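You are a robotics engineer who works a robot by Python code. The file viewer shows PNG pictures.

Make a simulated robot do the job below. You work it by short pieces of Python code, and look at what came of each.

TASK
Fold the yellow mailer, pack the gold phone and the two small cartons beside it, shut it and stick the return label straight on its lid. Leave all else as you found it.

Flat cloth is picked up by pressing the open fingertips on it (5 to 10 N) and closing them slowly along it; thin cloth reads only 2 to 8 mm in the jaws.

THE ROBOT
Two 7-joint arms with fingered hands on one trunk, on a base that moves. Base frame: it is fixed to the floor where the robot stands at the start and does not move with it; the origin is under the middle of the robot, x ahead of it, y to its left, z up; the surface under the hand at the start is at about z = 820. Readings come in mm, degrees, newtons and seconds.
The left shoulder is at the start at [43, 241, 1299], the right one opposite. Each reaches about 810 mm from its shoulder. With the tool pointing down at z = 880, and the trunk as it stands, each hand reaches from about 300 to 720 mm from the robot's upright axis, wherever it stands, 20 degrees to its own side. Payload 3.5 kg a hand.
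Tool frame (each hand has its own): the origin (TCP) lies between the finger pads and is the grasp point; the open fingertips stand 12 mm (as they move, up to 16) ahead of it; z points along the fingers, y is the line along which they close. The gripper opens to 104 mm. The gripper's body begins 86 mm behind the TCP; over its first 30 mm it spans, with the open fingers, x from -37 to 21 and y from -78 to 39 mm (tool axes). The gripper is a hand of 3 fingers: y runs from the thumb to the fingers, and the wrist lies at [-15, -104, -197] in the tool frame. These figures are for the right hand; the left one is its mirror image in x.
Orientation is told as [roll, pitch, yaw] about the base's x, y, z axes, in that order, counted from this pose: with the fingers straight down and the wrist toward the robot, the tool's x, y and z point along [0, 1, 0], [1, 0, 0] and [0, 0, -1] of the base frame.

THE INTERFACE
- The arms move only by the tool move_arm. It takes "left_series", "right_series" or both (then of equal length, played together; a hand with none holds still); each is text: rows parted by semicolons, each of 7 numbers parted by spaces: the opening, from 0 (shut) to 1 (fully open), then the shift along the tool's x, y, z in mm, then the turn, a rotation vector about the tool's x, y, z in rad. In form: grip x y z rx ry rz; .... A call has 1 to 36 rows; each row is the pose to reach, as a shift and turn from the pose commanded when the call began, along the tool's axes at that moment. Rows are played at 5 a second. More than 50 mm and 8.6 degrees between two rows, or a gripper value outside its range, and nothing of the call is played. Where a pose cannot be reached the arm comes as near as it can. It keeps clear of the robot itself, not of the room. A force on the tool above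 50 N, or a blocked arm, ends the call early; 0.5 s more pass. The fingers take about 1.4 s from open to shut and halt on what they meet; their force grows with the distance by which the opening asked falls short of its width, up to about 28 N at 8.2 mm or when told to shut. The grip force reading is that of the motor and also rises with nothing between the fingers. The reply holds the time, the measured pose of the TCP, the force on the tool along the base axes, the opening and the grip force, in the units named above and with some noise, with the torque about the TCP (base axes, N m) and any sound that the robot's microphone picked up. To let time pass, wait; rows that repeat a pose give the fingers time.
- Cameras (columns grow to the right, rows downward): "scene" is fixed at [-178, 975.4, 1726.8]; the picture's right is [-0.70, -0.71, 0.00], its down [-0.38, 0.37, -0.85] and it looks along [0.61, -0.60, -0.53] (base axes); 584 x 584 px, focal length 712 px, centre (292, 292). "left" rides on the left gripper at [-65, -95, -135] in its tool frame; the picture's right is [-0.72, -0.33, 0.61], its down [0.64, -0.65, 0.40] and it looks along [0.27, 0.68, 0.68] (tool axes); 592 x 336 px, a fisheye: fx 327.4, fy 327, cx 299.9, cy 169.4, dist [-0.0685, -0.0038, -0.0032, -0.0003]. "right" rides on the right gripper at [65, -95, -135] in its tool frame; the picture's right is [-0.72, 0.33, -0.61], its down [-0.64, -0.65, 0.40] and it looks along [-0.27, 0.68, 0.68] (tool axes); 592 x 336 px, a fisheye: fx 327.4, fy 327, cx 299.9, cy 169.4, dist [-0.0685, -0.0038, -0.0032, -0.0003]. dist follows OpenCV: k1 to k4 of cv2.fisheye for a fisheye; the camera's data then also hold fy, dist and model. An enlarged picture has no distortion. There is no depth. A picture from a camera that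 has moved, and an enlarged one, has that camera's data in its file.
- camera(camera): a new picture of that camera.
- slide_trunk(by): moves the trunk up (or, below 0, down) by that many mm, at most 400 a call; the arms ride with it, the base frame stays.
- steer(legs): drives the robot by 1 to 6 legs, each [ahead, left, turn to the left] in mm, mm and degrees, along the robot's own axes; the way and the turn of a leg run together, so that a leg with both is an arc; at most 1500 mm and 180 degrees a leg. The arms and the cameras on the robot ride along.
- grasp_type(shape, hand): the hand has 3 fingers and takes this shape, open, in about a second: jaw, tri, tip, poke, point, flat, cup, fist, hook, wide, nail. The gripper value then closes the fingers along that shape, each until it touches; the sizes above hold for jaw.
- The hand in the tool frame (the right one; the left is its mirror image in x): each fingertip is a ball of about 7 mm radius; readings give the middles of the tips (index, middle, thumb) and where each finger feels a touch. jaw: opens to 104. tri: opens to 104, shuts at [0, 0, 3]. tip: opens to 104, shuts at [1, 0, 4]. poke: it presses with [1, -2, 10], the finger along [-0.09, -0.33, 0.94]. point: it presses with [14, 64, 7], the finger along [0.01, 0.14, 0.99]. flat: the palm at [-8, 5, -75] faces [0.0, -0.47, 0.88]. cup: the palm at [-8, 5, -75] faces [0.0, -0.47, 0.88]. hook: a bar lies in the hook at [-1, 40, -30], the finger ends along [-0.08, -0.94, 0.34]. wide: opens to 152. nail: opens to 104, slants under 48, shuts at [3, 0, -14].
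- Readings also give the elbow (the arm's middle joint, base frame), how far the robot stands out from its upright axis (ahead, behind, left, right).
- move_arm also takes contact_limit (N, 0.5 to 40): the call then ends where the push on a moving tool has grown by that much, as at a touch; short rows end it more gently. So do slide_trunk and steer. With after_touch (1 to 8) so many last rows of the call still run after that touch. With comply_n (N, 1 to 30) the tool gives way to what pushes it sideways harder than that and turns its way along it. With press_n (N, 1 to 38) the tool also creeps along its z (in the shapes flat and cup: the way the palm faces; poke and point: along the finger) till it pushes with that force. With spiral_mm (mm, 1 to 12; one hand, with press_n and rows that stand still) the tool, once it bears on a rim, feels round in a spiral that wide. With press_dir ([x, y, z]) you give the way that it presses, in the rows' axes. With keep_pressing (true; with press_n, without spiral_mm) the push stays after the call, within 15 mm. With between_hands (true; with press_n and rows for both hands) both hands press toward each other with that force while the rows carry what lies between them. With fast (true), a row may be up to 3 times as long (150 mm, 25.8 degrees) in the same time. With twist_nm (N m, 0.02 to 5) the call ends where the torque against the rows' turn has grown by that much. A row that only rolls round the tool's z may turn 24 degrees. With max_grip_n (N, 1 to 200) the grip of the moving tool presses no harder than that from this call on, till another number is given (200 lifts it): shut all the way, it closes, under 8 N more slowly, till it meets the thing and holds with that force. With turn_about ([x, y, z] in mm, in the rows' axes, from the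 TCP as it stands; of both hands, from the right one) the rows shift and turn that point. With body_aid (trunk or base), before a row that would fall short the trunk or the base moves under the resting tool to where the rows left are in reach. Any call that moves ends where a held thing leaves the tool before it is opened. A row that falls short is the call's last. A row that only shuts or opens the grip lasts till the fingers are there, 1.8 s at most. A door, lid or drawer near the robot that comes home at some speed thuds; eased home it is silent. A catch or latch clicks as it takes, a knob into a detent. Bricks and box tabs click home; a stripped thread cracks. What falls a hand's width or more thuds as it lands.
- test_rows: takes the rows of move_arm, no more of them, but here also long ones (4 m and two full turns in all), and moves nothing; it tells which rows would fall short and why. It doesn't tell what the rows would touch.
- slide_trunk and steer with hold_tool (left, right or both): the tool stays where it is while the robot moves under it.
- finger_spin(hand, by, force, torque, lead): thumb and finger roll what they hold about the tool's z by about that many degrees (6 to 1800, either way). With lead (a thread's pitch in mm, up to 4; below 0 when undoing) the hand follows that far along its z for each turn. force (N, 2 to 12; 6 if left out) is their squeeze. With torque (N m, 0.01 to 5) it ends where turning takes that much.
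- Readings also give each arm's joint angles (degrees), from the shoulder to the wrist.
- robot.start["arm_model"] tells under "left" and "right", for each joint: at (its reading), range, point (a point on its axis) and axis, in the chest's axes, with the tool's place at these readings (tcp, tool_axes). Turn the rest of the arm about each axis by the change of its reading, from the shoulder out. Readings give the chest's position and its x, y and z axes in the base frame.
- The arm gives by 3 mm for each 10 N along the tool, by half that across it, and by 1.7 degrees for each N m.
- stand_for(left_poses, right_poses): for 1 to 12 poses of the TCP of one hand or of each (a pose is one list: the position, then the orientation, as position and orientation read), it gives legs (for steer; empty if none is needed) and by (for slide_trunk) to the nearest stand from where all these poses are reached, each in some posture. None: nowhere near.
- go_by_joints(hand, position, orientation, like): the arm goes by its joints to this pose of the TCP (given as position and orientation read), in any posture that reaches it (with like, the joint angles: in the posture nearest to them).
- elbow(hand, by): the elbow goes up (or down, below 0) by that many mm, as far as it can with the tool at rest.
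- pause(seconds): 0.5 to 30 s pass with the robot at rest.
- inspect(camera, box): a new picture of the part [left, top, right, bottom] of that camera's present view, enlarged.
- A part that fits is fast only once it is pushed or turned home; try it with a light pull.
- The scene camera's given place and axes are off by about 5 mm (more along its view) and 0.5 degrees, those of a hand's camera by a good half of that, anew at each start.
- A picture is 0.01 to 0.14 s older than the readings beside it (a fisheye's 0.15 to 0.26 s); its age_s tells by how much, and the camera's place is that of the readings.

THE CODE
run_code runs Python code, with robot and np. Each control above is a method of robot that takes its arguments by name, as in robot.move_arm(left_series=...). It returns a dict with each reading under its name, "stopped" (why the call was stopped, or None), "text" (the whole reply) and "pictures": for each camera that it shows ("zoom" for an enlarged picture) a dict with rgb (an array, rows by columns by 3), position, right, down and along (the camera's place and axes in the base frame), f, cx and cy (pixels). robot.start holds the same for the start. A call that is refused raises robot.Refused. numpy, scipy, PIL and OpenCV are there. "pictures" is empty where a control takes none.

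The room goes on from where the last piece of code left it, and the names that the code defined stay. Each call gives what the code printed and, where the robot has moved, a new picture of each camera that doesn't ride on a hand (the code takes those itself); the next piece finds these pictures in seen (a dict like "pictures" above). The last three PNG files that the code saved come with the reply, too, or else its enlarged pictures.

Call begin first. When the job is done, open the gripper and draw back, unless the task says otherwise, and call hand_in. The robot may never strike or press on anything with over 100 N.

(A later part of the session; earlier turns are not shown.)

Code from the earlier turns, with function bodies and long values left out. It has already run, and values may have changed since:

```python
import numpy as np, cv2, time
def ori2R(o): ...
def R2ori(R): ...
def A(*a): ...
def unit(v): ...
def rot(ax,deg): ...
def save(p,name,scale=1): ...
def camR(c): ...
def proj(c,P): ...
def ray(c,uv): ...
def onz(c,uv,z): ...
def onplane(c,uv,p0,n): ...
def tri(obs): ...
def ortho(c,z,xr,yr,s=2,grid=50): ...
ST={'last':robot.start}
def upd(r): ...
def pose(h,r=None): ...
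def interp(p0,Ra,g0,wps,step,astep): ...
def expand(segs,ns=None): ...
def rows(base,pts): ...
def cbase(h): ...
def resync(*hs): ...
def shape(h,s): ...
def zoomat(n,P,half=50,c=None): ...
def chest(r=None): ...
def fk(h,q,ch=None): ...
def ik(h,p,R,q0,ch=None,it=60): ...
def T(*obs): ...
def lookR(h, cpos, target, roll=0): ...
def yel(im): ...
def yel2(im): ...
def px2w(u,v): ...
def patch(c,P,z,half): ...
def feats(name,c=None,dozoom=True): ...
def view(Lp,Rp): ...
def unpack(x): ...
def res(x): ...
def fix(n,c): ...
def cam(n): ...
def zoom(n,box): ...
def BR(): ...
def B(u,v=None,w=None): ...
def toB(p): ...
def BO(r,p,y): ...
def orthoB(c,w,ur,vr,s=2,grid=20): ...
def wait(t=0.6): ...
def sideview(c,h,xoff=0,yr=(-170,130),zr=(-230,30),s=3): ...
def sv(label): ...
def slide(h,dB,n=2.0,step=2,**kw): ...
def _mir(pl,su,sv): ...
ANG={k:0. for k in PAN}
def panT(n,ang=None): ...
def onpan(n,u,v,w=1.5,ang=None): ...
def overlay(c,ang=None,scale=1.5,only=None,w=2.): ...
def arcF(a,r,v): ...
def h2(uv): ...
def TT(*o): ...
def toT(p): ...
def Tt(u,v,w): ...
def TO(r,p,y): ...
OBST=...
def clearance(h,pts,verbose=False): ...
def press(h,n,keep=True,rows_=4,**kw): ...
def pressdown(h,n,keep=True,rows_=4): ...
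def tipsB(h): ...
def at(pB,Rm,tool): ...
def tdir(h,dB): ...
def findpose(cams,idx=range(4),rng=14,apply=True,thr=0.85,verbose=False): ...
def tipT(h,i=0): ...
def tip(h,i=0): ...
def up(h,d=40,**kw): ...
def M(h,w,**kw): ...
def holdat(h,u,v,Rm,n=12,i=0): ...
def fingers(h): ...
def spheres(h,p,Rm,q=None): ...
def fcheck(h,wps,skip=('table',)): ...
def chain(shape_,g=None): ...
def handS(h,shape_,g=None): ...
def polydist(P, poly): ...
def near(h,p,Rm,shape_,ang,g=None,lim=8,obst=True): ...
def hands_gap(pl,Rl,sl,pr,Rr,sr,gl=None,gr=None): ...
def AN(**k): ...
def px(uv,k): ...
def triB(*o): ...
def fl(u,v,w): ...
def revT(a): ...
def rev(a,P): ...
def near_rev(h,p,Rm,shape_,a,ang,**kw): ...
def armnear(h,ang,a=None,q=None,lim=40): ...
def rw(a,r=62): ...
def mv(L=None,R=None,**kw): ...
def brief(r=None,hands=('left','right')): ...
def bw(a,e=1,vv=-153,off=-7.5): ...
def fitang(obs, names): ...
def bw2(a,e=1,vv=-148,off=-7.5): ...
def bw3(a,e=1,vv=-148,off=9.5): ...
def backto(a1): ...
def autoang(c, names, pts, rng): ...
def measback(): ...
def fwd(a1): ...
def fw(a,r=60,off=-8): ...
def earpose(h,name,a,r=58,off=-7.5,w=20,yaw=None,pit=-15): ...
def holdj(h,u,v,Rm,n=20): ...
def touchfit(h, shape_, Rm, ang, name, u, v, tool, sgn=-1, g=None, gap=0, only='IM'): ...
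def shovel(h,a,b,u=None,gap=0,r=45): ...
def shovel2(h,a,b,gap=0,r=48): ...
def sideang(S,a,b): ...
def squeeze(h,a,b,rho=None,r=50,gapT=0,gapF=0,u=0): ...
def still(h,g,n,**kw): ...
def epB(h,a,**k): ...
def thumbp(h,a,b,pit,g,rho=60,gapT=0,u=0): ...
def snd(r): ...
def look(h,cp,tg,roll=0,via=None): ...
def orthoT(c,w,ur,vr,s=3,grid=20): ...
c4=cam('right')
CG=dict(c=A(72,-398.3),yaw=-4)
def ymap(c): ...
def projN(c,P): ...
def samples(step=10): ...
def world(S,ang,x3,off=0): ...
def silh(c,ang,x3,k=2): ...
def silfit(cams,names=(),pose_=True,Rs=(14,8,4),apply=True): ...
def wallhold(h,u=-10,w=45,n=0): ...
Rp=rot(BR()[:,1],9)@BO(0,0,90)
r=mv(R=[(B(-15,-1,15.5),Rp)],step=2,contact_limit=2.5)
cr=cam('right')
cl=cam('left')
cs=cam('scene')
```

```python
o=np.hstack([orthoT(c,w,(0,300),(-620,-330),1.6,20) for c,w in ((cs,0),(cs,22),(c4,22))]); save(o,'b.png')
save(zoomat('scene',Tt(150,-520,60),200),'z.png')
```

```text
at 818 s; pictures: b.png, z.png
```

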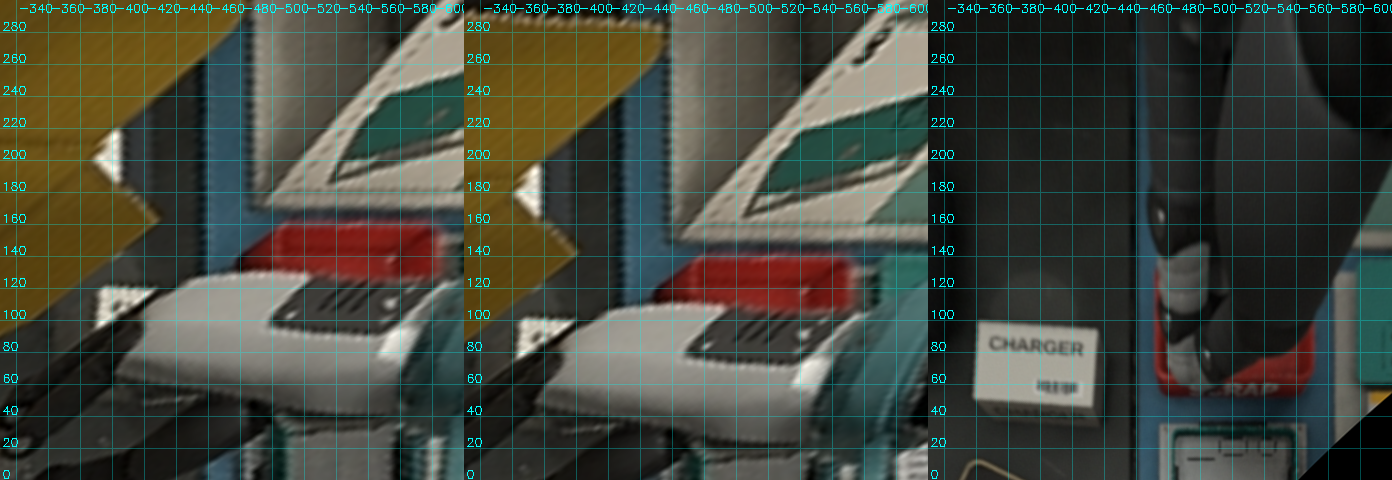

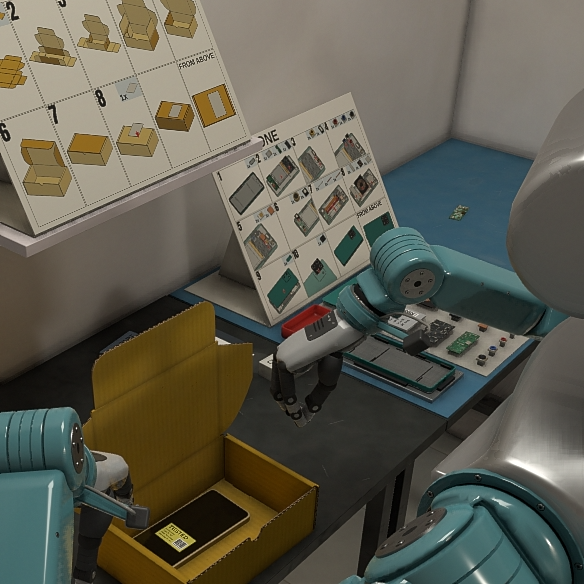

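```python
OBST['sheet2']=((165,-900,0),(370,-465,250)); OBST['rightparts']=((-200,-1200,0),(370,-468,28))
def P6(p,Rm): return [float(x) for x in np.r_[p,R2ori(Rm)]]
CG['g']=(Tt(67,-398,14),TO(0,0,86))
print(robot.stand_for(right_poses=[P6(*CG['g']),P6(B(-33,-42,16),BO(0,0,90)),P6(B(-33,-42,110),BO(0,0,90))])['text'])
print(robot.stand_for(right_poses=[P6(Tt(292,-273,11),TO(0,0,5.5)),P6(Tt(292,-273,90),TO(0,0,5.5))])['text'])
pk=(A(300,620,1100),ori2R([0,-20,-15]))
mv(L=[pk+(0.3,)],test=True)
```

```text
legs: [[150.0, -75.0, 0.0]]
by: -100.0
legs: [[300.0, 0.0, 0.0]]
by: 0.0
  [chk] left {} reach 314 ikerr 14.0 [ 25. 144. -50. 144.  80.  17.  29.]
left hand would fall short: row 7, 8, 9 (row 7: joint 4 at its end (1 is at the shoulder); short by 9.0 mm and 2.0 degrees; the last pose is in reach with the trunk moved by 100.0 mm; with body_aid the robot looks for a place from which the rows are in reach)
left fingertips at the last pose, as now bent (base frame): [[353.0, 597.0, 1119.0], [358.0, 614.0, 1118.0], [247.0, 632.0, 1079.0]]
at 821 s; pictures: scene
```

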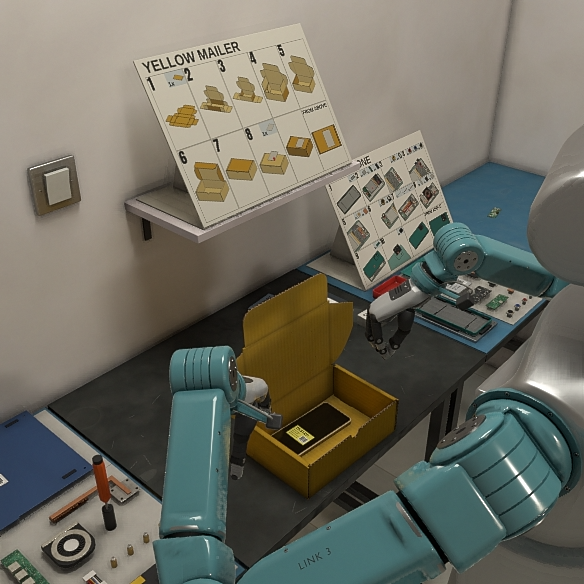

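```python
pk=(A(290,720,1090),ori2R([0,-10,-20]))
mv(L=[pk+(0.3,)],R=[(B(-50,-240,170),BO(0,0,60),.3)])
r=upd(robot.steer(legs=[[130,-150,0]])); resync(); brief(r); print(r['robot x, y, heading'],r['stands out'],r['chest position'],toT(pose('left')[0]),toT(pose('right')[0]))
pg,Rg=CG['g']
print(near('right',pg,Rg,'jaw',ANG,g=.82))
mv(R=[(pg+A(0,0,110),Rg,.82),(pg,Rg,.82),(pg+A(0,0,100),Rg,.82),(B(-33,-200,115),BO(0,0,90)),(B(-33,-42,115),BO(0,0,90)),(B(-33,-42,16),BO(0,0,90))],test=True)
```

```text
L pB [-164.7, 460.6, 269.1] oB [-0.3, -10.0, -19.8] F [0.2, -0.2, -0.5] op 36.6 gf 4.6 q [57, 126, -62, 126, 134, -31, -39] touch None
R pB [-50.7, -238.2, 172.4] oB [0.0, -0.1, 59.8] F [-1.1, 0.0, -0.3] op 32.2 gf 0.0 q [35, 65, -25, 122, 84, -70, -16] touch None
L pB [-27.4, 315.4, 270.3] oB [-0.2, -9.9, -19.8] F [0.7, -0.3, 0.2] op 30.5 gf 0.0 q [57, 126, -62, 126, 134, -31, -39] touch None
R pB [86.3, -382.6, 171.7] oB [0.0, -0.1, 59.8] F [-0.1, 0.6, -0.2] op 32.2 gf 0.1 q [35, 65, -25, 122, 84, -70, -16] touch None
[115.7, 111.0, 3.2] [464.0, 240.0, 577.0, 586.0] [156.2, 113.8, 1231.1] [-100.59252069  300.08811169  270.3       ] [ -25.54629667 -403.09786247  171.7       ]
{'M0:dispenser': 6, 'T1:rightparts': 11, 'M2t:table': 7}
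  [chk] right {} reach 510 ikerr 0.1 [ 39.  12. -67. 106.  44. -70. -14.]
every row is in reach
right fingertips at the last pose, as now bent (base frame): [[417.0, 239.0, 833.0], [434.0, 240.0, 833.0], [423.0, 194.0, 834.0]]
at 828 s; pictures: scene
```

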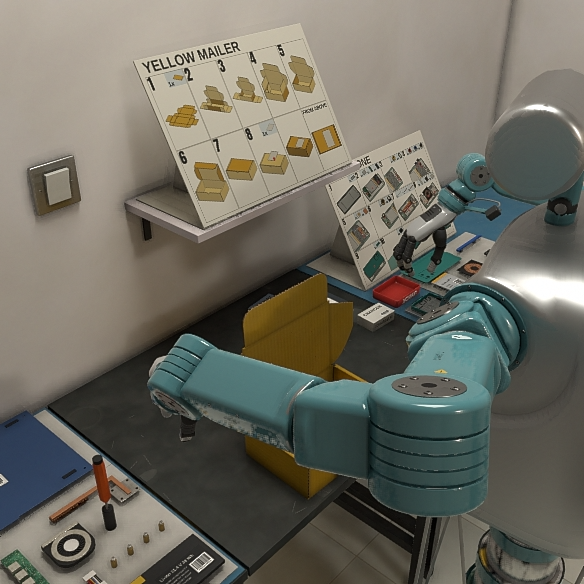

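```python
pg=Tt(66,-398.5,15)
mv(R=[(pg+A(0,0,100),Rg,.82),(pg+A(0,0,35),Rg,.82)])
wait(); cr=cam('right'); save(cr,'r.png',1.5); save(np.hstack([orthoT(c,23,(20,130),(-470,-320),4,10) for c in (cr,zoomat('scene',pg,90))]),'o.png')
print([tipT('right',i).round(1) for i in range(3)])
```

```text
R pB [175.1, -372.9, 48.9] oB [0.2, 0.1, 89.4] F [0.6, 0.8, 1.0] op 83.8 gf 0.0 q [48, 39, -38, 75, 87, -81, -70] touch None
[array([  60.5, -348.1,   45.4]), array([  78.4, -350.1,   44.8]), array([  60.5, -448.9,   46.1])]
at 830 s; pictures: scene, r.png, o.png
```

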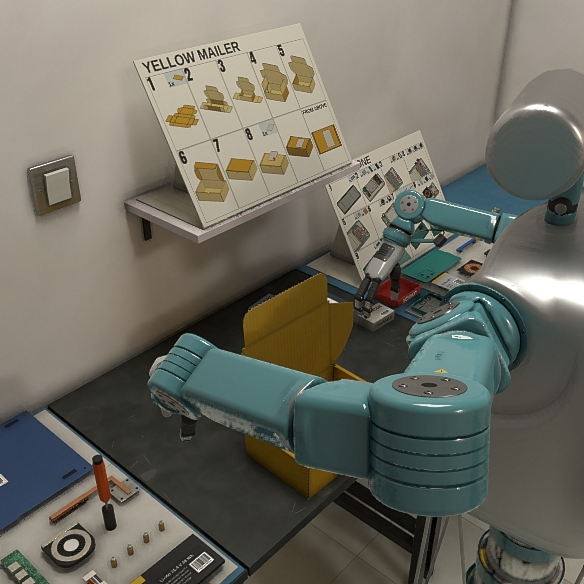

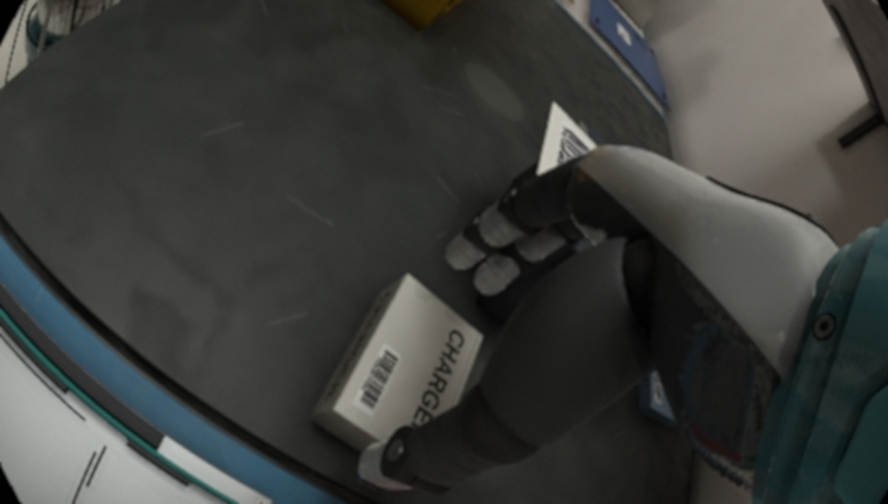

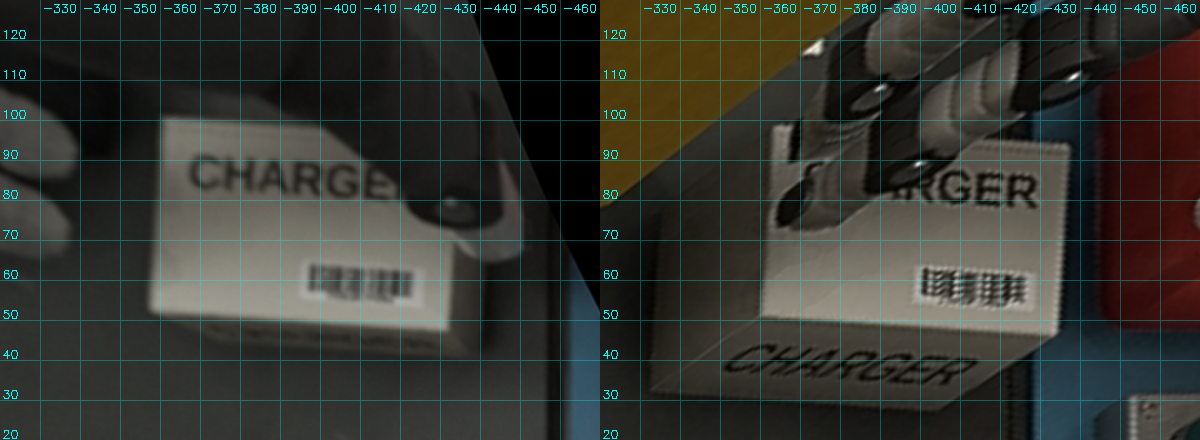

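```python
pg=Tt(68,-397,15.5)
mv(R=[(pg,Rg,.82)],step=5,contact_limit=4)
still('right',0.0,6,max_grip_n=12)
up('right',15,step=5); resync(); r=wait(1); brief(r,('right',))
cr=cam('right'); save(cr,'r.png',1.5); p,Rm=pose('right'); print(toT(p))
save(orthoT(cr,toT(p)[2]+8,(20,130),(-470,-320),4,10),'o.png')
```

```text
R pB [178.3, -370.6, 15.4] oB [0.2, 0.0, 89.3] F [-1.1, -0.3, 0.3] op 83.8 gf 0.1 q [47, 37, -39, 70, 86, -79, -75] touch None
R pB [178.3, -370.9, 15.6] oB [0.2, 0.1, 89.3] F [0.11, 0.11, 0.17] op 70.0 gf 11.9 q [47, 37, -39, 70, 86, -79, -75] touch [[5.4, 37.0, 3.8], [-11.5, 36.9, 4.1], [0.3, -37.3, 2.7]]
R pB [179.2, -371.1, 30.7] oB [0.2, 0.1, 89.3] F [0.0, 0.09, -0.45] op 70.0 gf 11.8 q [48, 38, -39, 72, 86, -80, -73] touch [[5.7, 37.0, 4.1], [-11.4, 36.9, 3.9], [-0.1, -37.2, 2.3]]
[  67.87315721 -396.76496132   30.7       ]
at 836 s; pictures: scene, r.png, o.png
```

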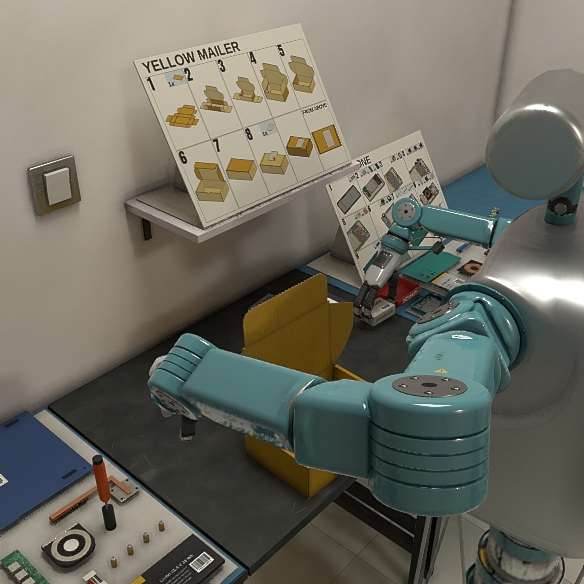

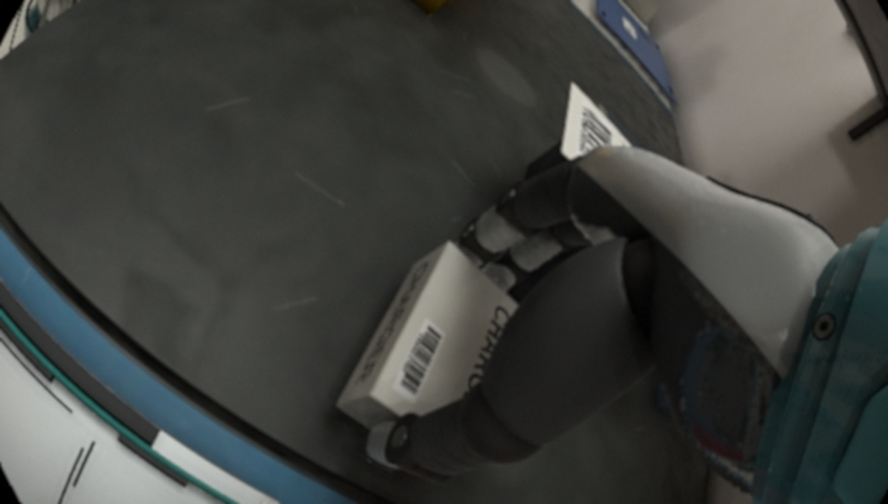

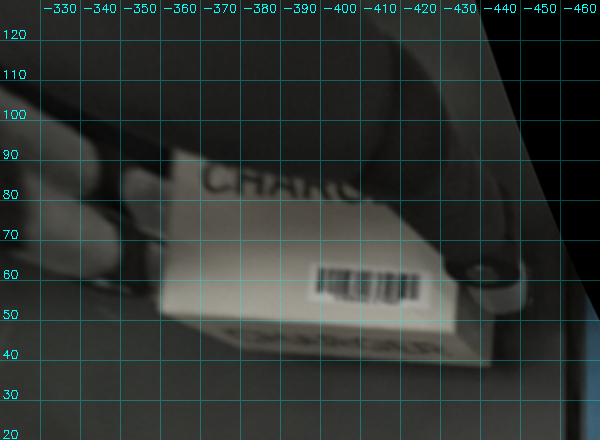

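```python
Rb=BO(0,0,90); pb=B(-37,37,18)
print(near('right',pb,Rb,'jaw',ANG,g=.78,lim=10))
p,Rm=pose('right')
mv(R=[(p+TO(0,0,0)[:,1]*-60+A(0,0,20),Rm),(B(-37,-230,112),Rb),(B(-37,37,112),Rb)],step=14)
r=wait(); brief(r,('right',)); cr=cam('right'); save(overlay(cr),'r.png')
save(np.hstack([orthoB(cr,w,(-90,90),(-130,130),2.4) for w in (72,11)]),'o.png')
```

```text
{'I2:floor+': 10, 'I2t:floor+': 5, 'M2t:floor+': 5, 'T2t:floor+': 6, 'M0:earFL+': 6, 'M1:earFL+': 7, 'M0:innerL-': 5, 'M1:innerL-': 6}
R pB [-38.8, 38.4, 112.1] oB [-0.3, -0.1, 89.8] F [0.4, 0.2, -0.6] op 68.5 gf 12.1 q [53, -3, -70, 102, 48, -77, 0] touch [[5.9, 37.0, 3.4], [-11.7, 37.0, 3.8], [-0.2, -36.6, 2.2]]
R pB [-38.4, 38.5, 111.7] oB [-0.3, -0.2, 89.8] F [-0.11, 0.1, -0.67] op 68.5 gf 11.5 q [53, -3, -70, 102, 48, -77, 0] touch [[5.7, 36.5, 4.2], [-12.1, 37.9, 4.2], [-0.8, -37.2, 2.3]]
at 846 s; pictures: scene, r.png, o.png
```

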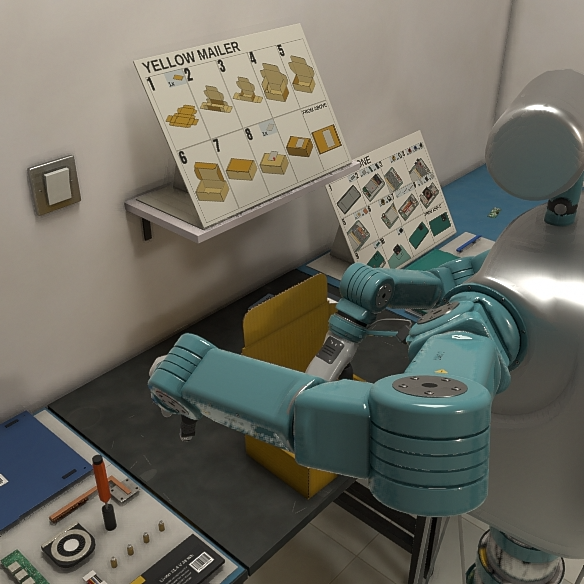

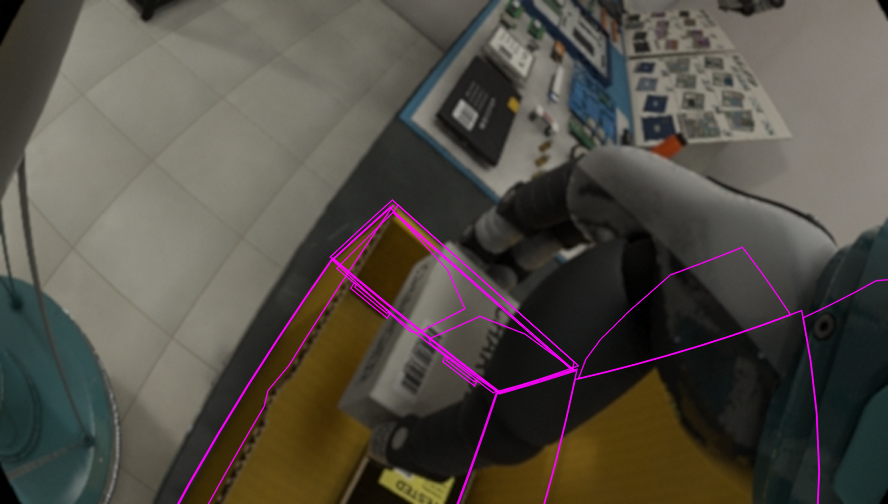

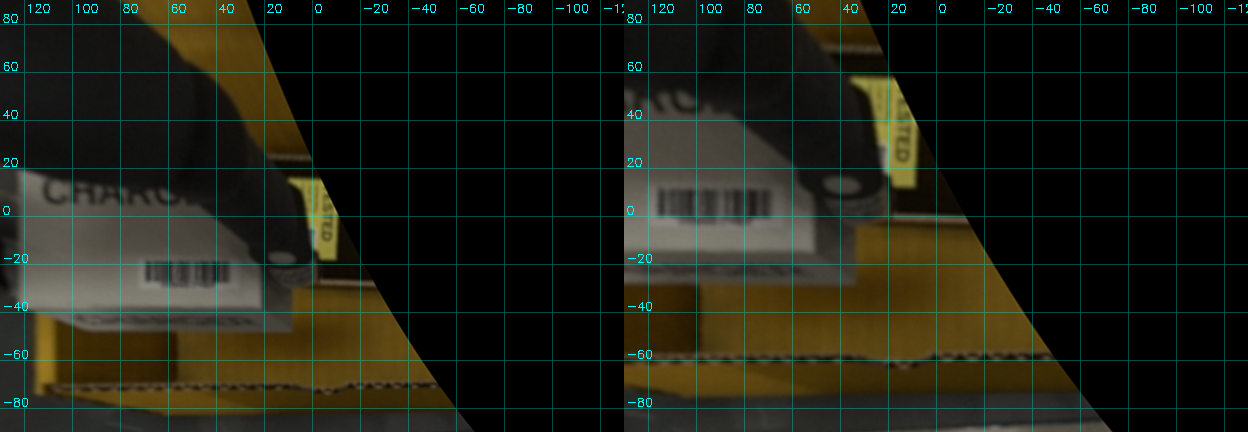

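```python
mv(R=[(B(-35,36,26),Rb)],step=8,contact_limit=4)
r=mv(R=[(B(-35,36,14),Rb)],step=2,contact_limit=2)
r=wait(); brief(r,('right',))
if r['right_position'][2]-820<21:
    still('right',.79,4); up('right',100); resync()
wait(); cr=cam('right'); save(overlay(cr),'r.png'); save(orthoB(cr,25,(-90,90),(-130,130),2.4),'o.png')
```

```text
R pB [-34.0, 36.7, 27.8] oB [-0.4, -0.2, 89.8] F [0.4, -1.3, -0.2] op 68.5 gf 11.7 q [49, 0, -78, 93, 45, -64, -4] touch [[5.5, 37.2, 3.8], [-12.3, 36.7, 4.6], [0.9, -36.5, 3.2]]
STOPPED: stopped in row 6 (right hand): the force on the tool changed by as much as was asked; the commanded pose now l
R pB [-34.3, 35.7, 18.6] oB [-0.4, -0.2, 89.8] F [0.1, 0.2, 1.7] op 68.3 gf 11.8 q [48, 0, -78, 92, 45, -63, -5] touch [[6.2, 36.3, 4.0], [-10.9, 37.6, 4.3], [-0.4, -36.6, 3.6]]
R pB [-34.2, 35.7, 18.6] oB [-0.4, -0.2, 89.8] F [0.42, -0.26, 0.93] op 67.9 gf 12.0 q [48, 0, -78, 92, 45, -63, -5] touch [[6.0, 37.0, 4.5], [-11.4, 37.1, 4.3], [-0.5, -36.8, 2.1]]
R pB [-34.3, 35.7, 18.4] oB [-0.4, -0.2, 89.8] F [-0.08, 0.03, 0.23] op 81.0 gf 0.0 q [48, 0, -78, 92, 45, -62, -5] touch None
at 855 s; pictures: scene, r.png, o.png
```

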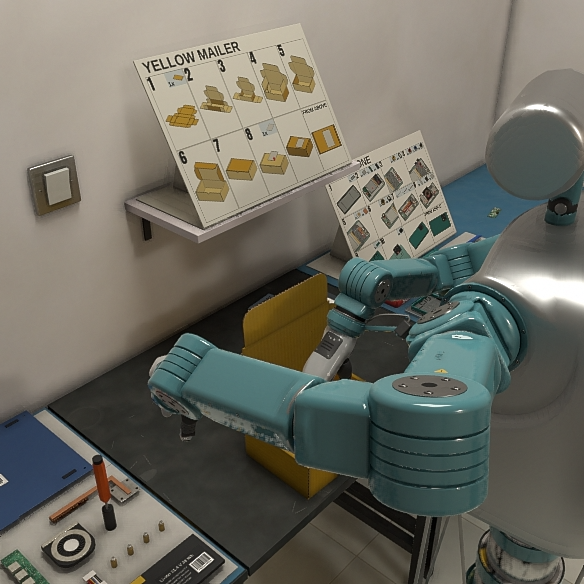

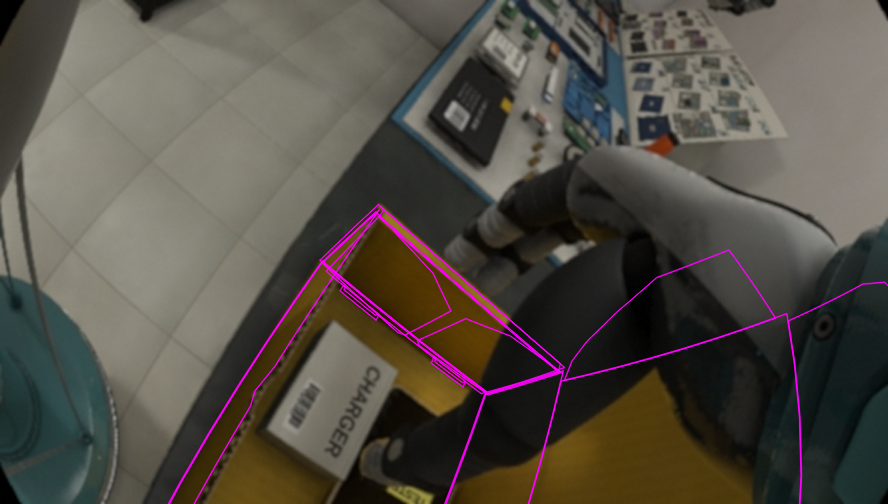

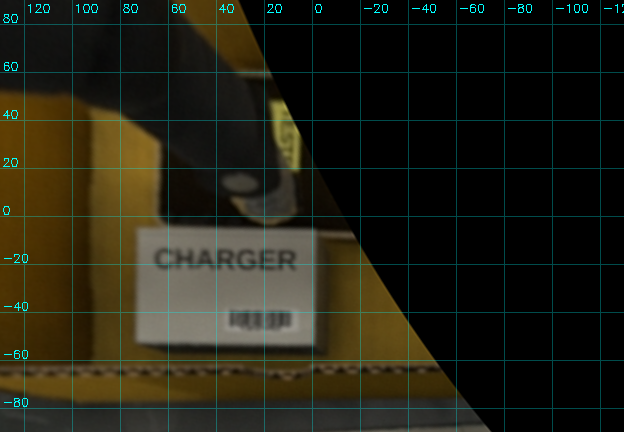

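```python
Rq=BO(0,-18,90)
print(near('right',B(-31,-26,19),Rq,'jaw',ANG,g=.03,lim=10))
mv(R=[(B(-31,-20,115),Rq,.03)],step=14); wait(1)
mv(R=[(B(-31,-26,19),Rq,.03)],step=8,contact_limit=4)
mv(R=[(B(-31,-2,19),Rq,.03)],step=3,contact_limit=3)
mv(R=[(B(-31,-14,22),Rq),(B(-31,-14,115),Rq),(B(-30,-110,140),BO(0,0,55))],step=12)
wait(); cr=cam('right'); save(overlay(cr),'r.png'); save(orthoB(cr,25,(-90,90),(-130,130),2.4),'o.png')
```

```text
{'I2t:floor+': 8, 'M2t:floor+': 8, 'T2:floor+': 10, 'T2t:floor+': 4}
R pB [-31.4, -20.3, 115.8] oB [0.1, -17.9, 90.3] F [-0.7, -0.1, 0.5] op 25.1 gf 0.1 q [49, 19, -70, 117, 54, -54, -6] touch None
STOPPED: stopped in row 13 (right hand): the force on the tool changed by as much as was asked; the commanded pose now 
R pB [-30.0, -24.8, 22.7] oB [-0.0, -18.0, 90.2] F [-1.1, -0.4, 1.3] op 3.2 gf 0.1 q [42, 20, -75, 106, 54, -41, -18] touch [None, [-11.2, 24.1, 1.9], None]
STOPPED: stopped in row 5 (right hand): the force on the tool changed by as much as was asked; the commanded pose now l
R pB [-29.9, -17.3, 19.9] oB [-0.0, -18.0, 90.2] F [0.9, -0.6, -0.1] op 3.8 gf 0.0 q [42, 19, -75, 104, 54, -42, -18] touch [None, [-10.2, 25.4, 2.6], None]
!! off right 46.7 mm 17.2 deg
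R pB [-31.4, -64.8, 128.4] oB [1.4, -8.0, 70.1] F [0.3, 0.8, -0.3] op 3.0 gf 0.1 q [45, 19, -66, 130, 36, -77, 20] touch None
  > right hand out of reach, approached as far as the arm can: row 15 (row 15: the arm would meet the robot's body; short by 11.0 mm and 4.0 degrees)
L pB [-27.5, 315.3, 270.4] oB [-0.2, -9.9, -19.8] F [-0.2, 0.4, 0.4] op 30.5 gf 0.1 q [57, 126, -62, 126, 134, -32, -39] touch None
R pB [-31.4, -64.8, 128.4] oB [1.4, -8.0, 70.1] F [0.3, 0.8, -0.3] op 3.0 gf 0.1 q [45, 19, -66, 130, 36, -77, 20] touch None
  > right hand out of reach, approached as far as the arm can: row 15 (row 15: the arm would meet the robot's body; short by 11.0 mm and 4.0 degrees)
Traceback (most recent call last):
  File "code138", line 6, in <module>
    mv(R=[(B(-31,-14,22),Rq),(B(-31,-14,115),Rq),(B(-30,-110,140),BO(0,0,55))],step=12)
    ~~^^^^^^^^^^^^^^^^^^^^^^^^^^^^^^^^^^^^^^^^^^^^^^^^^^^^^^^^^^^^^^^^^^^^^^^^^^^^^^^^^
  File "code62", line 6, in mv
    brief(r); resync(); raise RuntimeError('fell short')
                        ^^^^^^^^^^^^^^^^^^^^^^^^^^^^^^^^
RuntimeError: fell short
at 868 s; pictures: scene
```

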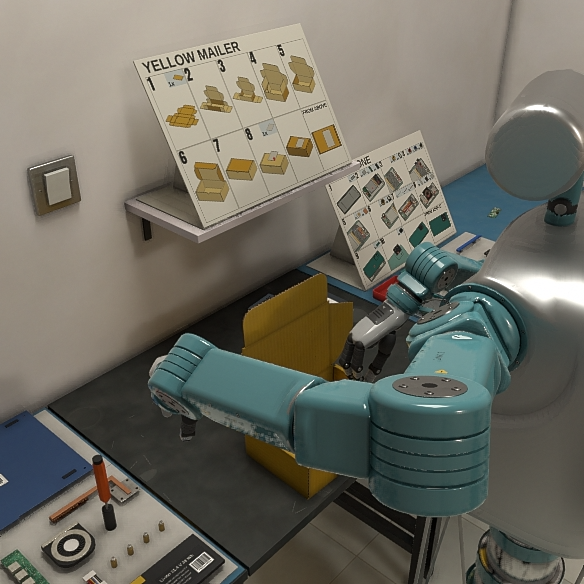

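```python
print(ST['last']['right_fingertips'])
mv(R=[(B(-25,-70,135),BO(0,0,85))],step=12)
wait(); cr=cam('right'); save(overlay(cr),'r.png'); save(orthoB(cr,25,(-90,90),(-130,130),2.4),'o.png')
```

```text
[[6.3, 9.3, 4.0], [-11.1, 9.6, 4.2], [0.0, -10.6, 3.1]]
R pB [-26.0, -72.2, 135.4] oB [0.1, -0.1, 85.3] F [0.4, 0.5, 1.1] op 3.0 gf 0.0 q [55, 17, -66, 122, 55, -80, 6] touch None
at 869 s; pictures: scene, r.png, o.png
```

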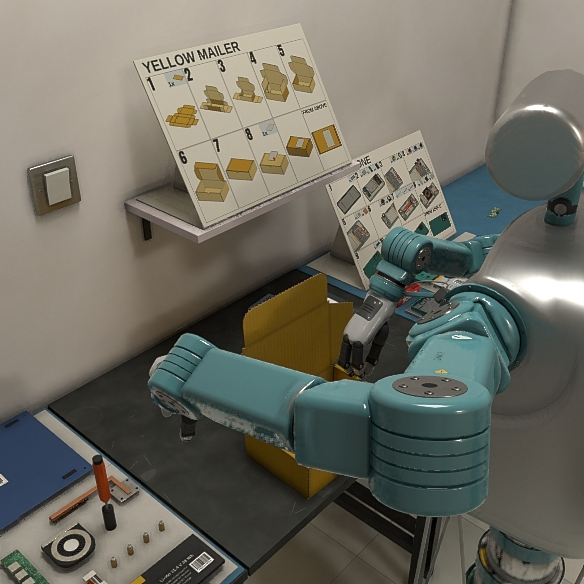

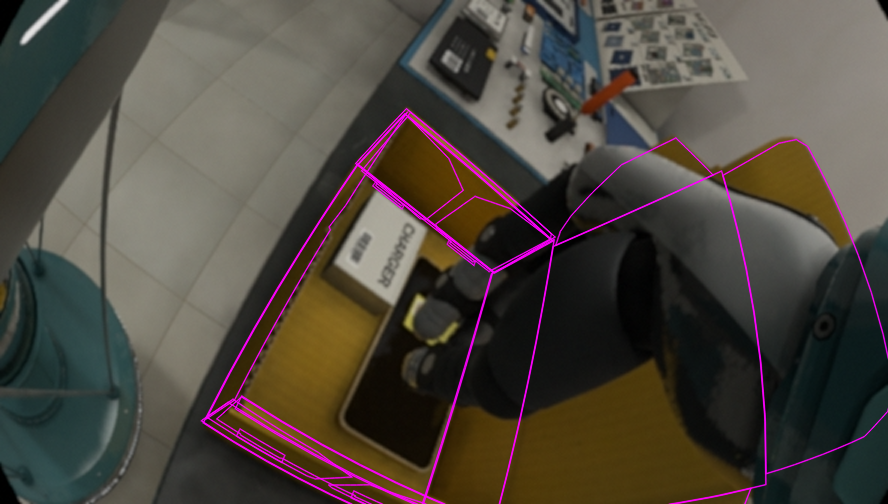

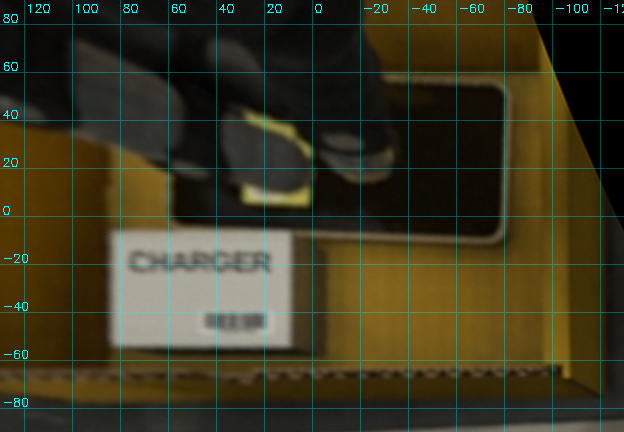

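```python
shape('right','point'); t=tip('right',0); print(t)
Rb=BO(0,0,90)
print(near('right',at((-30,-4,13),Rb,t),Rb,'point',ANG,lim=12))
mv(R=[(at((-30,-5,120),Rb,t),Rb),(at((-30,-5,30),Rb,t),Rb)],step=12)
mv(R=[(at((-30,-5,14),Rb,t),Rb)],step=4,contact_limit=3)
mv(R=[(at((-30,15,14),Rb,t),Rb)],step=3,contact_limit=3); print(tipsB('right')[0])
mv(R=[(at((-30,5,16),Rb,t),Rb),(at((-25,0,130),Rb,t),Rb)],step=12)
wait(); cr=cam('right'); save(overlay(cr),'r.png'); save(orthoB(cr,25,(-90,90),(-130,130),2.4),'o.png')
```

```text
[14.1 64.5 -1.3]
{'I2:floor+': 6, 'I2t:floor+': 1, 'T0:topR-': 7, 'T0:innerR-': 5, 'I2t:table': 7}
R pB [-16.5, -71.0, 27.6] oB [0.1, 0.1, 90.0] F [0.5, -0.5, 0.4] op 95.9 gf 0.1 q [46, 19, -72, 109, 52, -65, -11] touch None
R pB [-15.7, -71.2, 13.1] oB [0.1, 0.1, 90.0] F [-0.4, 0.2, -0.1] op 95.9 gf 0.0 q [45, 19, -72, 107, 51, -63, -12] touch None
R pB [-16.9, -52.1, 12.6] oB [0.2, 0.0, 90.0] F [-0.2, -0.4, -0.3] op 95.9 gf 0.1 q [46, 15, -73, 104, 50, -64, -12] touch None
[-30.1   9.9  12.2]
R pB [-10.7, -65.5, 129.8] oB [0.0, -0.1, 89.9] F [0.9, 0.1, 0.5] op 95.9 gf 0.1 q [56, 15, -65, 116, 59, -78, -3] touch None
at 879 s; pictures: scene, r.png, o.png
```

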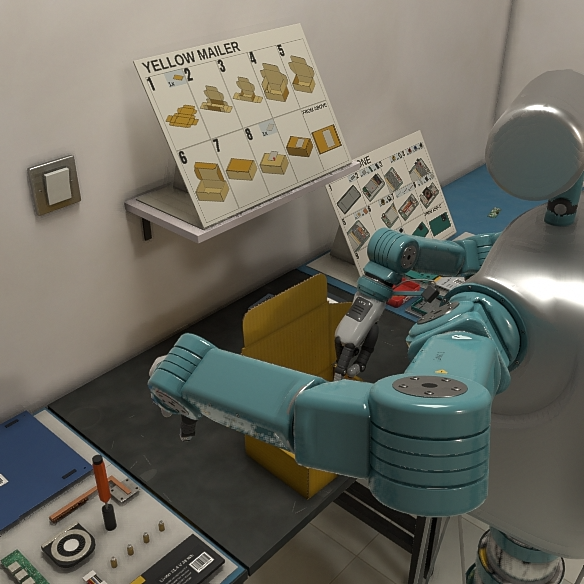

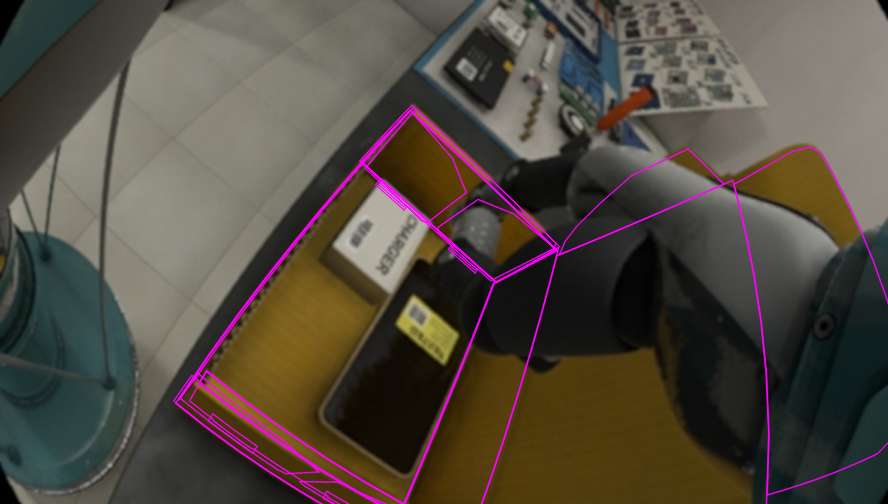

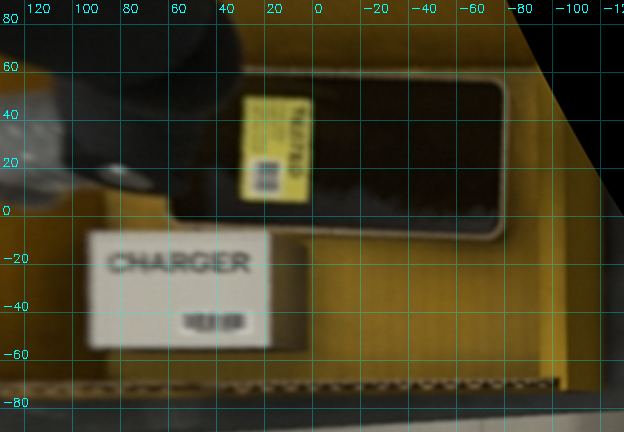

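```python
OP=dict(c=A(292,-273),yaw=5.5)
def opath(g,du=0,dv=0):
    u,v=OP['c']+A(du,dv); y=OP['yaw']
    return [(Tt(100,v-20,135),TO(0,-25,y+10),g),(Tt(u-10,v,122),TO(0,-27,y),g),(Tt(u,v,105),TO(0,-22,y),g),(Tt(u,v,80),TO(0,-13,y),g),(Tt(u,v,52),TO(0,-3,y),g),(Tt(u,v,30),TO(0,0,y),g),(Tt(u,v,11),TO(0,0,y),g)]
for p,Rm,g in opath(.65): print(toT(p).round(0),near('right',p,Rm,'jaw',ANG,g=g,lim=15))
mv(R=[(B(-25,-150,150),BO(0,0,90)),(Tt(0,-330,150),TO(0,-5,60))],L=[(pose('left')[0]+A(-30,10,60),None)])
shape('right','jaw')
print(robot.stand_for(right_poses=[P6(p,Rm) for p,Rm,g in opath(.65)])['text'])
```

```text
[ 100. -293.  135.] {}
[ 282. -273.  122.] {}
[ 292. -273.  105.] {'T2:dispenser': 20}
[ 292. -273.   80.] {'T1:dispenser': 10, 'M1:wall': 18}
[ 292. -273.   52.] {'T1:dispenser': 9, 'M0:wall': 12}
[ 292. -273.   30.] {'T1:dispenser': 10, 'M0:wall': 10}
[ 292. -273.   11.] {'T1:dispenser': 10, 'M0:wall': 10, 'M2t:table': 4}
Traceback (most recent call last):
  File "code141", line 6, in <module>
    mv(R=[(B(-25,-150,150),BO(0,0,90)),(Tt(0,-330,150),TO(0,-5,60))],L=[(pose('left')[0]+A(-30,10,60),None)])
    ~~^^^^^^^^^^^^^^^^^^^^^^^^^^^^^^^^^^^^^^^^^^^^^^^^^^^^^^^^^^^^^^^^^^^^^^^^^^^^^^^^^^^^^^^^^^^^^^^^^^^^^^^
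  File "code62", line 4, in mv
    r=_mv1(L=L,R=R,**kw)
AssertionError
at 879 s; pictures: none, as the robot has not moved
```

```python
mv(R=[(B(-25,-150,150),BO(0,0,90)),(Tt(0,-330,170),TO(0,-5,60))])
mv(L=[(pose('left')[0]+A(-30,10,60),None)])
shape('right','jaw')
print(robot.stand_for(right_poses=[P6(p,Rm) for p,Rm,g in opath(.65)])['text'])
r=upd(robot.steer(legs=[[45,10,0]])); resync(); print(r['robot x, y, heading'],r['stopped'],r['chest position'])
mv(R=opath(.65),test=True)
```

```text
R pB [108.5, -309.1, 171.1] oB [0.0, -4.9, 63.3] F [-0.2, -0.4, 0.6] op 95.9 gf 0.0 q [47, 56, -40, 119, 80, -66, -12] touch None
L pB [-58.3, 324.9, 328.5] oB [-0.1, -9.9, -19.8] F [-0.2, 0.5, -0.2] op 30.5 gf 0.1 q [64, 133, -58, 124, 140, -45, -40] touch None
legs: [[150.0, 150.0, 0.0]]
by: 0.0
[163.1, 127.4, 2.9] None [199.8, 126.8, 1230.8]
  [chk] right {'shelf': (25, 5, 16), 'dispenser': (24, 3, 20)} reach 568 ikerr 0.2 [ 62.   4. -43.  38.  25. -49.  20.]
every row is in reach
right fingertips at the last pose, as now bent (base frame): [[910.0, 40.0, 826.0], [914.0, 23.0, 825.0], [795.0, 16.0, 828.0]]
at 887 s; pictures: scene
```

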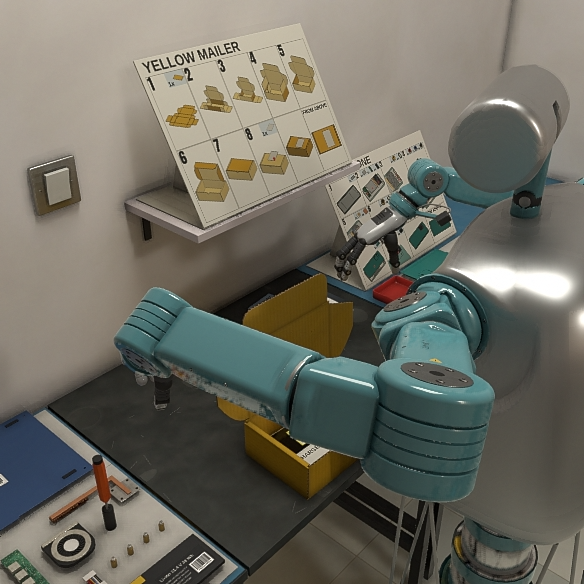

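```python
W=opath(.65)
still('right',.65,3,max_grip_n=200)
mv(R=W[:1],step=14); mv(R=W[1:3],step=10,contact_limit=5)
wait(); cr=cam('right'); save(cr,'r.png',1.5); z=zoomat('right',Tt(292,-273,10),70); save(orthoT(z,11,(210,370),(-350,-190),4,10),'o.png'); print(ST['last']['right_elbow'],toT(A(*ST['last']['right_elbow'])))
```

```text
R pB [152.0, -296.8, 169.7] oB [0.0, -4.9, 63.3] F [0.04, 0.0, 0.34] op 67.1 gf 0.0 q [47, 56, -40, 119, 80, -66, -12] touch None
R pB [205.9, -266.3, 135.6] oB [0.2, -25.1, 18.8] F [0.3, -1.0, 0.7] op 67.1 gf 0.0 q [24, 40, -35, 129, 9, -62, 40] touch None
R pB [397.0, -234.9, 104.7] oB [-0.1, -21.9, 8.8] F [-0.5, 0.5, -0.3] op 67.1 gf 0.0 q [49, 15, -39, 76, 7, -51, 34] touch None
[455.1, -161.6, 1028.2] [-116.39223941 -436.02300009  208.2       ]
at 902 s; pictures: scene, r.png, o.png
```

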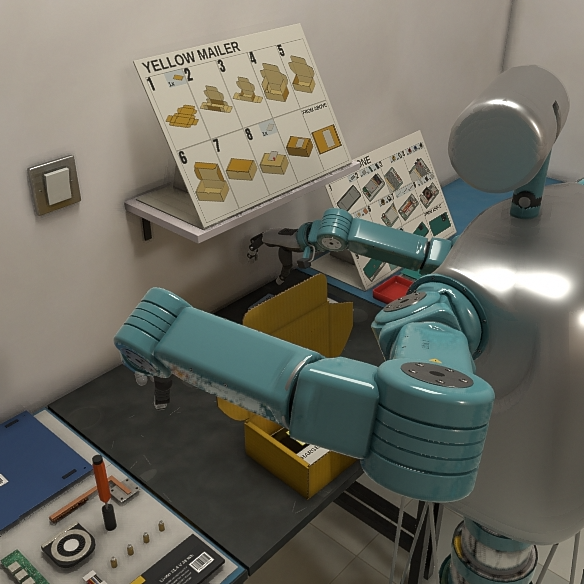

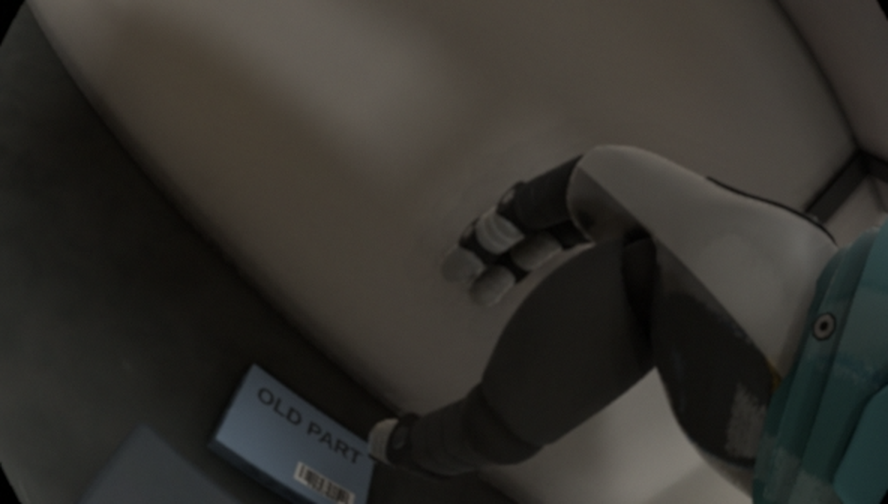

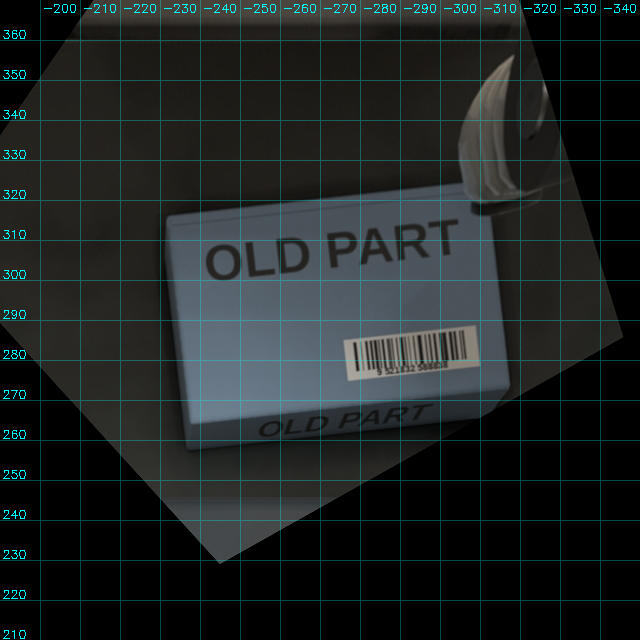

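```python
OP=dict(c=A(293,-274.5),yaw=6.3); W=opath(.65)
r=mv(R=W[3:6],step=8,contact_limit=4)
assert not r['stopped']
r=mv(R=[(W[6][0]+A(0,0,-2),W[6][1],.65)],step=3,contact_limit=2.5)
wait(); print(toT(pose('right')[0]),[tipT('right',i).round(1) for i in range(3)]); save(cam('right'),'r.png',1.5)
```

```text
[chk] right {'shelf': (25, 5, 1)} reach 562 ikerr 0.2 [ 62.   6. -42.  43.  25. -53.  19.]
R pB [397.5, -237.6, 30.1] oB [0.2, 0.0, 9.6] F [-0.9, 0.3, -0.7] op 67.1 gf 0.0 q [62, 5, -40, 42, 24, -54, 18] touch None
  [chk] right {'dispenser': (22, 3, 0)} reach 569 ikerr 0.1 [ 62.   4. -41.  37.  24. -49.  18.]
STOPPED: stopped in row 7 (right hand): the force on the tool changed by as much as was asked; the commanded pose now l
R pB [398.3, -235.7, 11.4] oB [0.1, -0.1, 9.7] F [-0.2, 0.9, 0.8] op 66.5 gf 0.1 q [62, 4, -40, 37, 24, -49, 17] touch [None, [-8.4, 40.1, 11.6], None]
[ 293.35765011 -273.23992959   12.8       ] [array([ 333.2, -263.4,    9.2]), array([ 335.9, -280.1,    8.8]), array([ 251.5, -278.1,    9.4])]
at 908 s; pictures: scene, r.png
```

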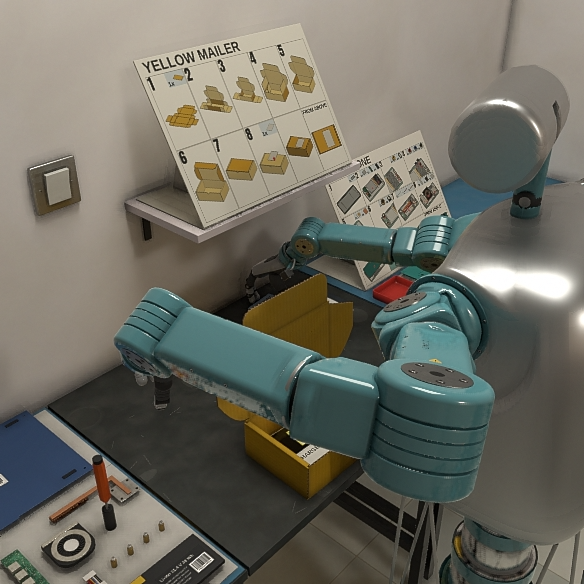

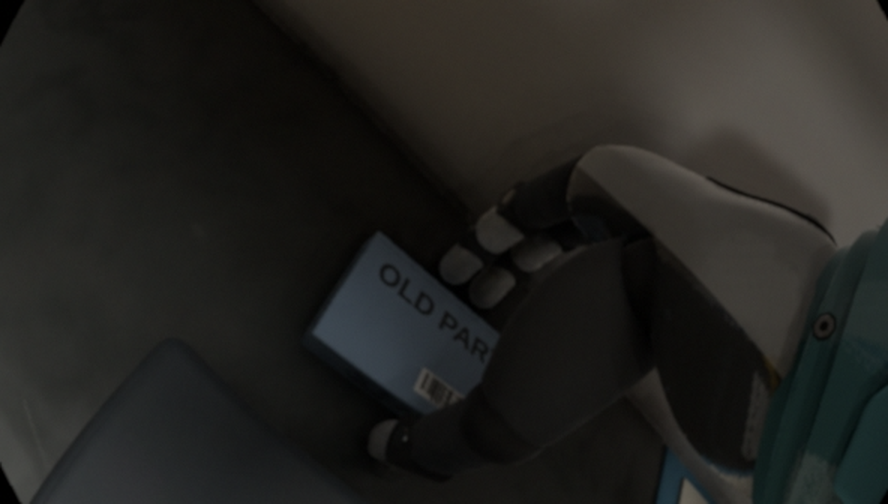

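```python
still('right',.65,3,press_n=2.5)
r=still('right',0.0,6,press_n=2.5,max_grip_n=9)
print(toT(pose('right')[0]),[tipT('right',i).round(1) for i in range(3)])
up('right',15,step=4); resync(); r=wait(1); brief(r,('right',)); save(cam('right'),'r.png',1.5)
```

```text
R pB [398.0, -236.2, 12.1] oB [0.1, -0.2, 9.7] F [0.31, -0.2, 1.66] op 67.0 gf 0.1 q [62, 4, -40, 38, 24, -49, 17] touch [None, [-9.0, 40.8, 12.7], None]
R pB [397.8, -236.0, 12.5] oB [0.2, 0.0, 9.7] F [-0.07, 0.09, 2.82] op 46.6 gf 9.5 q [62, 4, -40, 38, 24, -50, 17] touch [[7.5, 24.5, 5.9], [-11.1, 25.7, 7.4], [-0.5, -29.5, 3.9]]
[ 293.61685783 -273.95603807   12.5       ] [array([ 322.1, -264.7,    8.7]), array([ 325.1, -281.3,    8.2]), array([ 260.6, -277.9,    9.4])]
R pB [397.2, -234.7, 26.5] oB [0.1, -0.1, 9.7] F [0.03, 0.45, -0.16] op 45.0 gf 9.0 q [62, 5, -40, 42, 24, -53, 18] touch [[5.8, 22.9, 3.6], [-11.3, 23.3, 3.7], [0.6, -28.5, 3.3]]
at 913 s; pictures: scene, r.png
```

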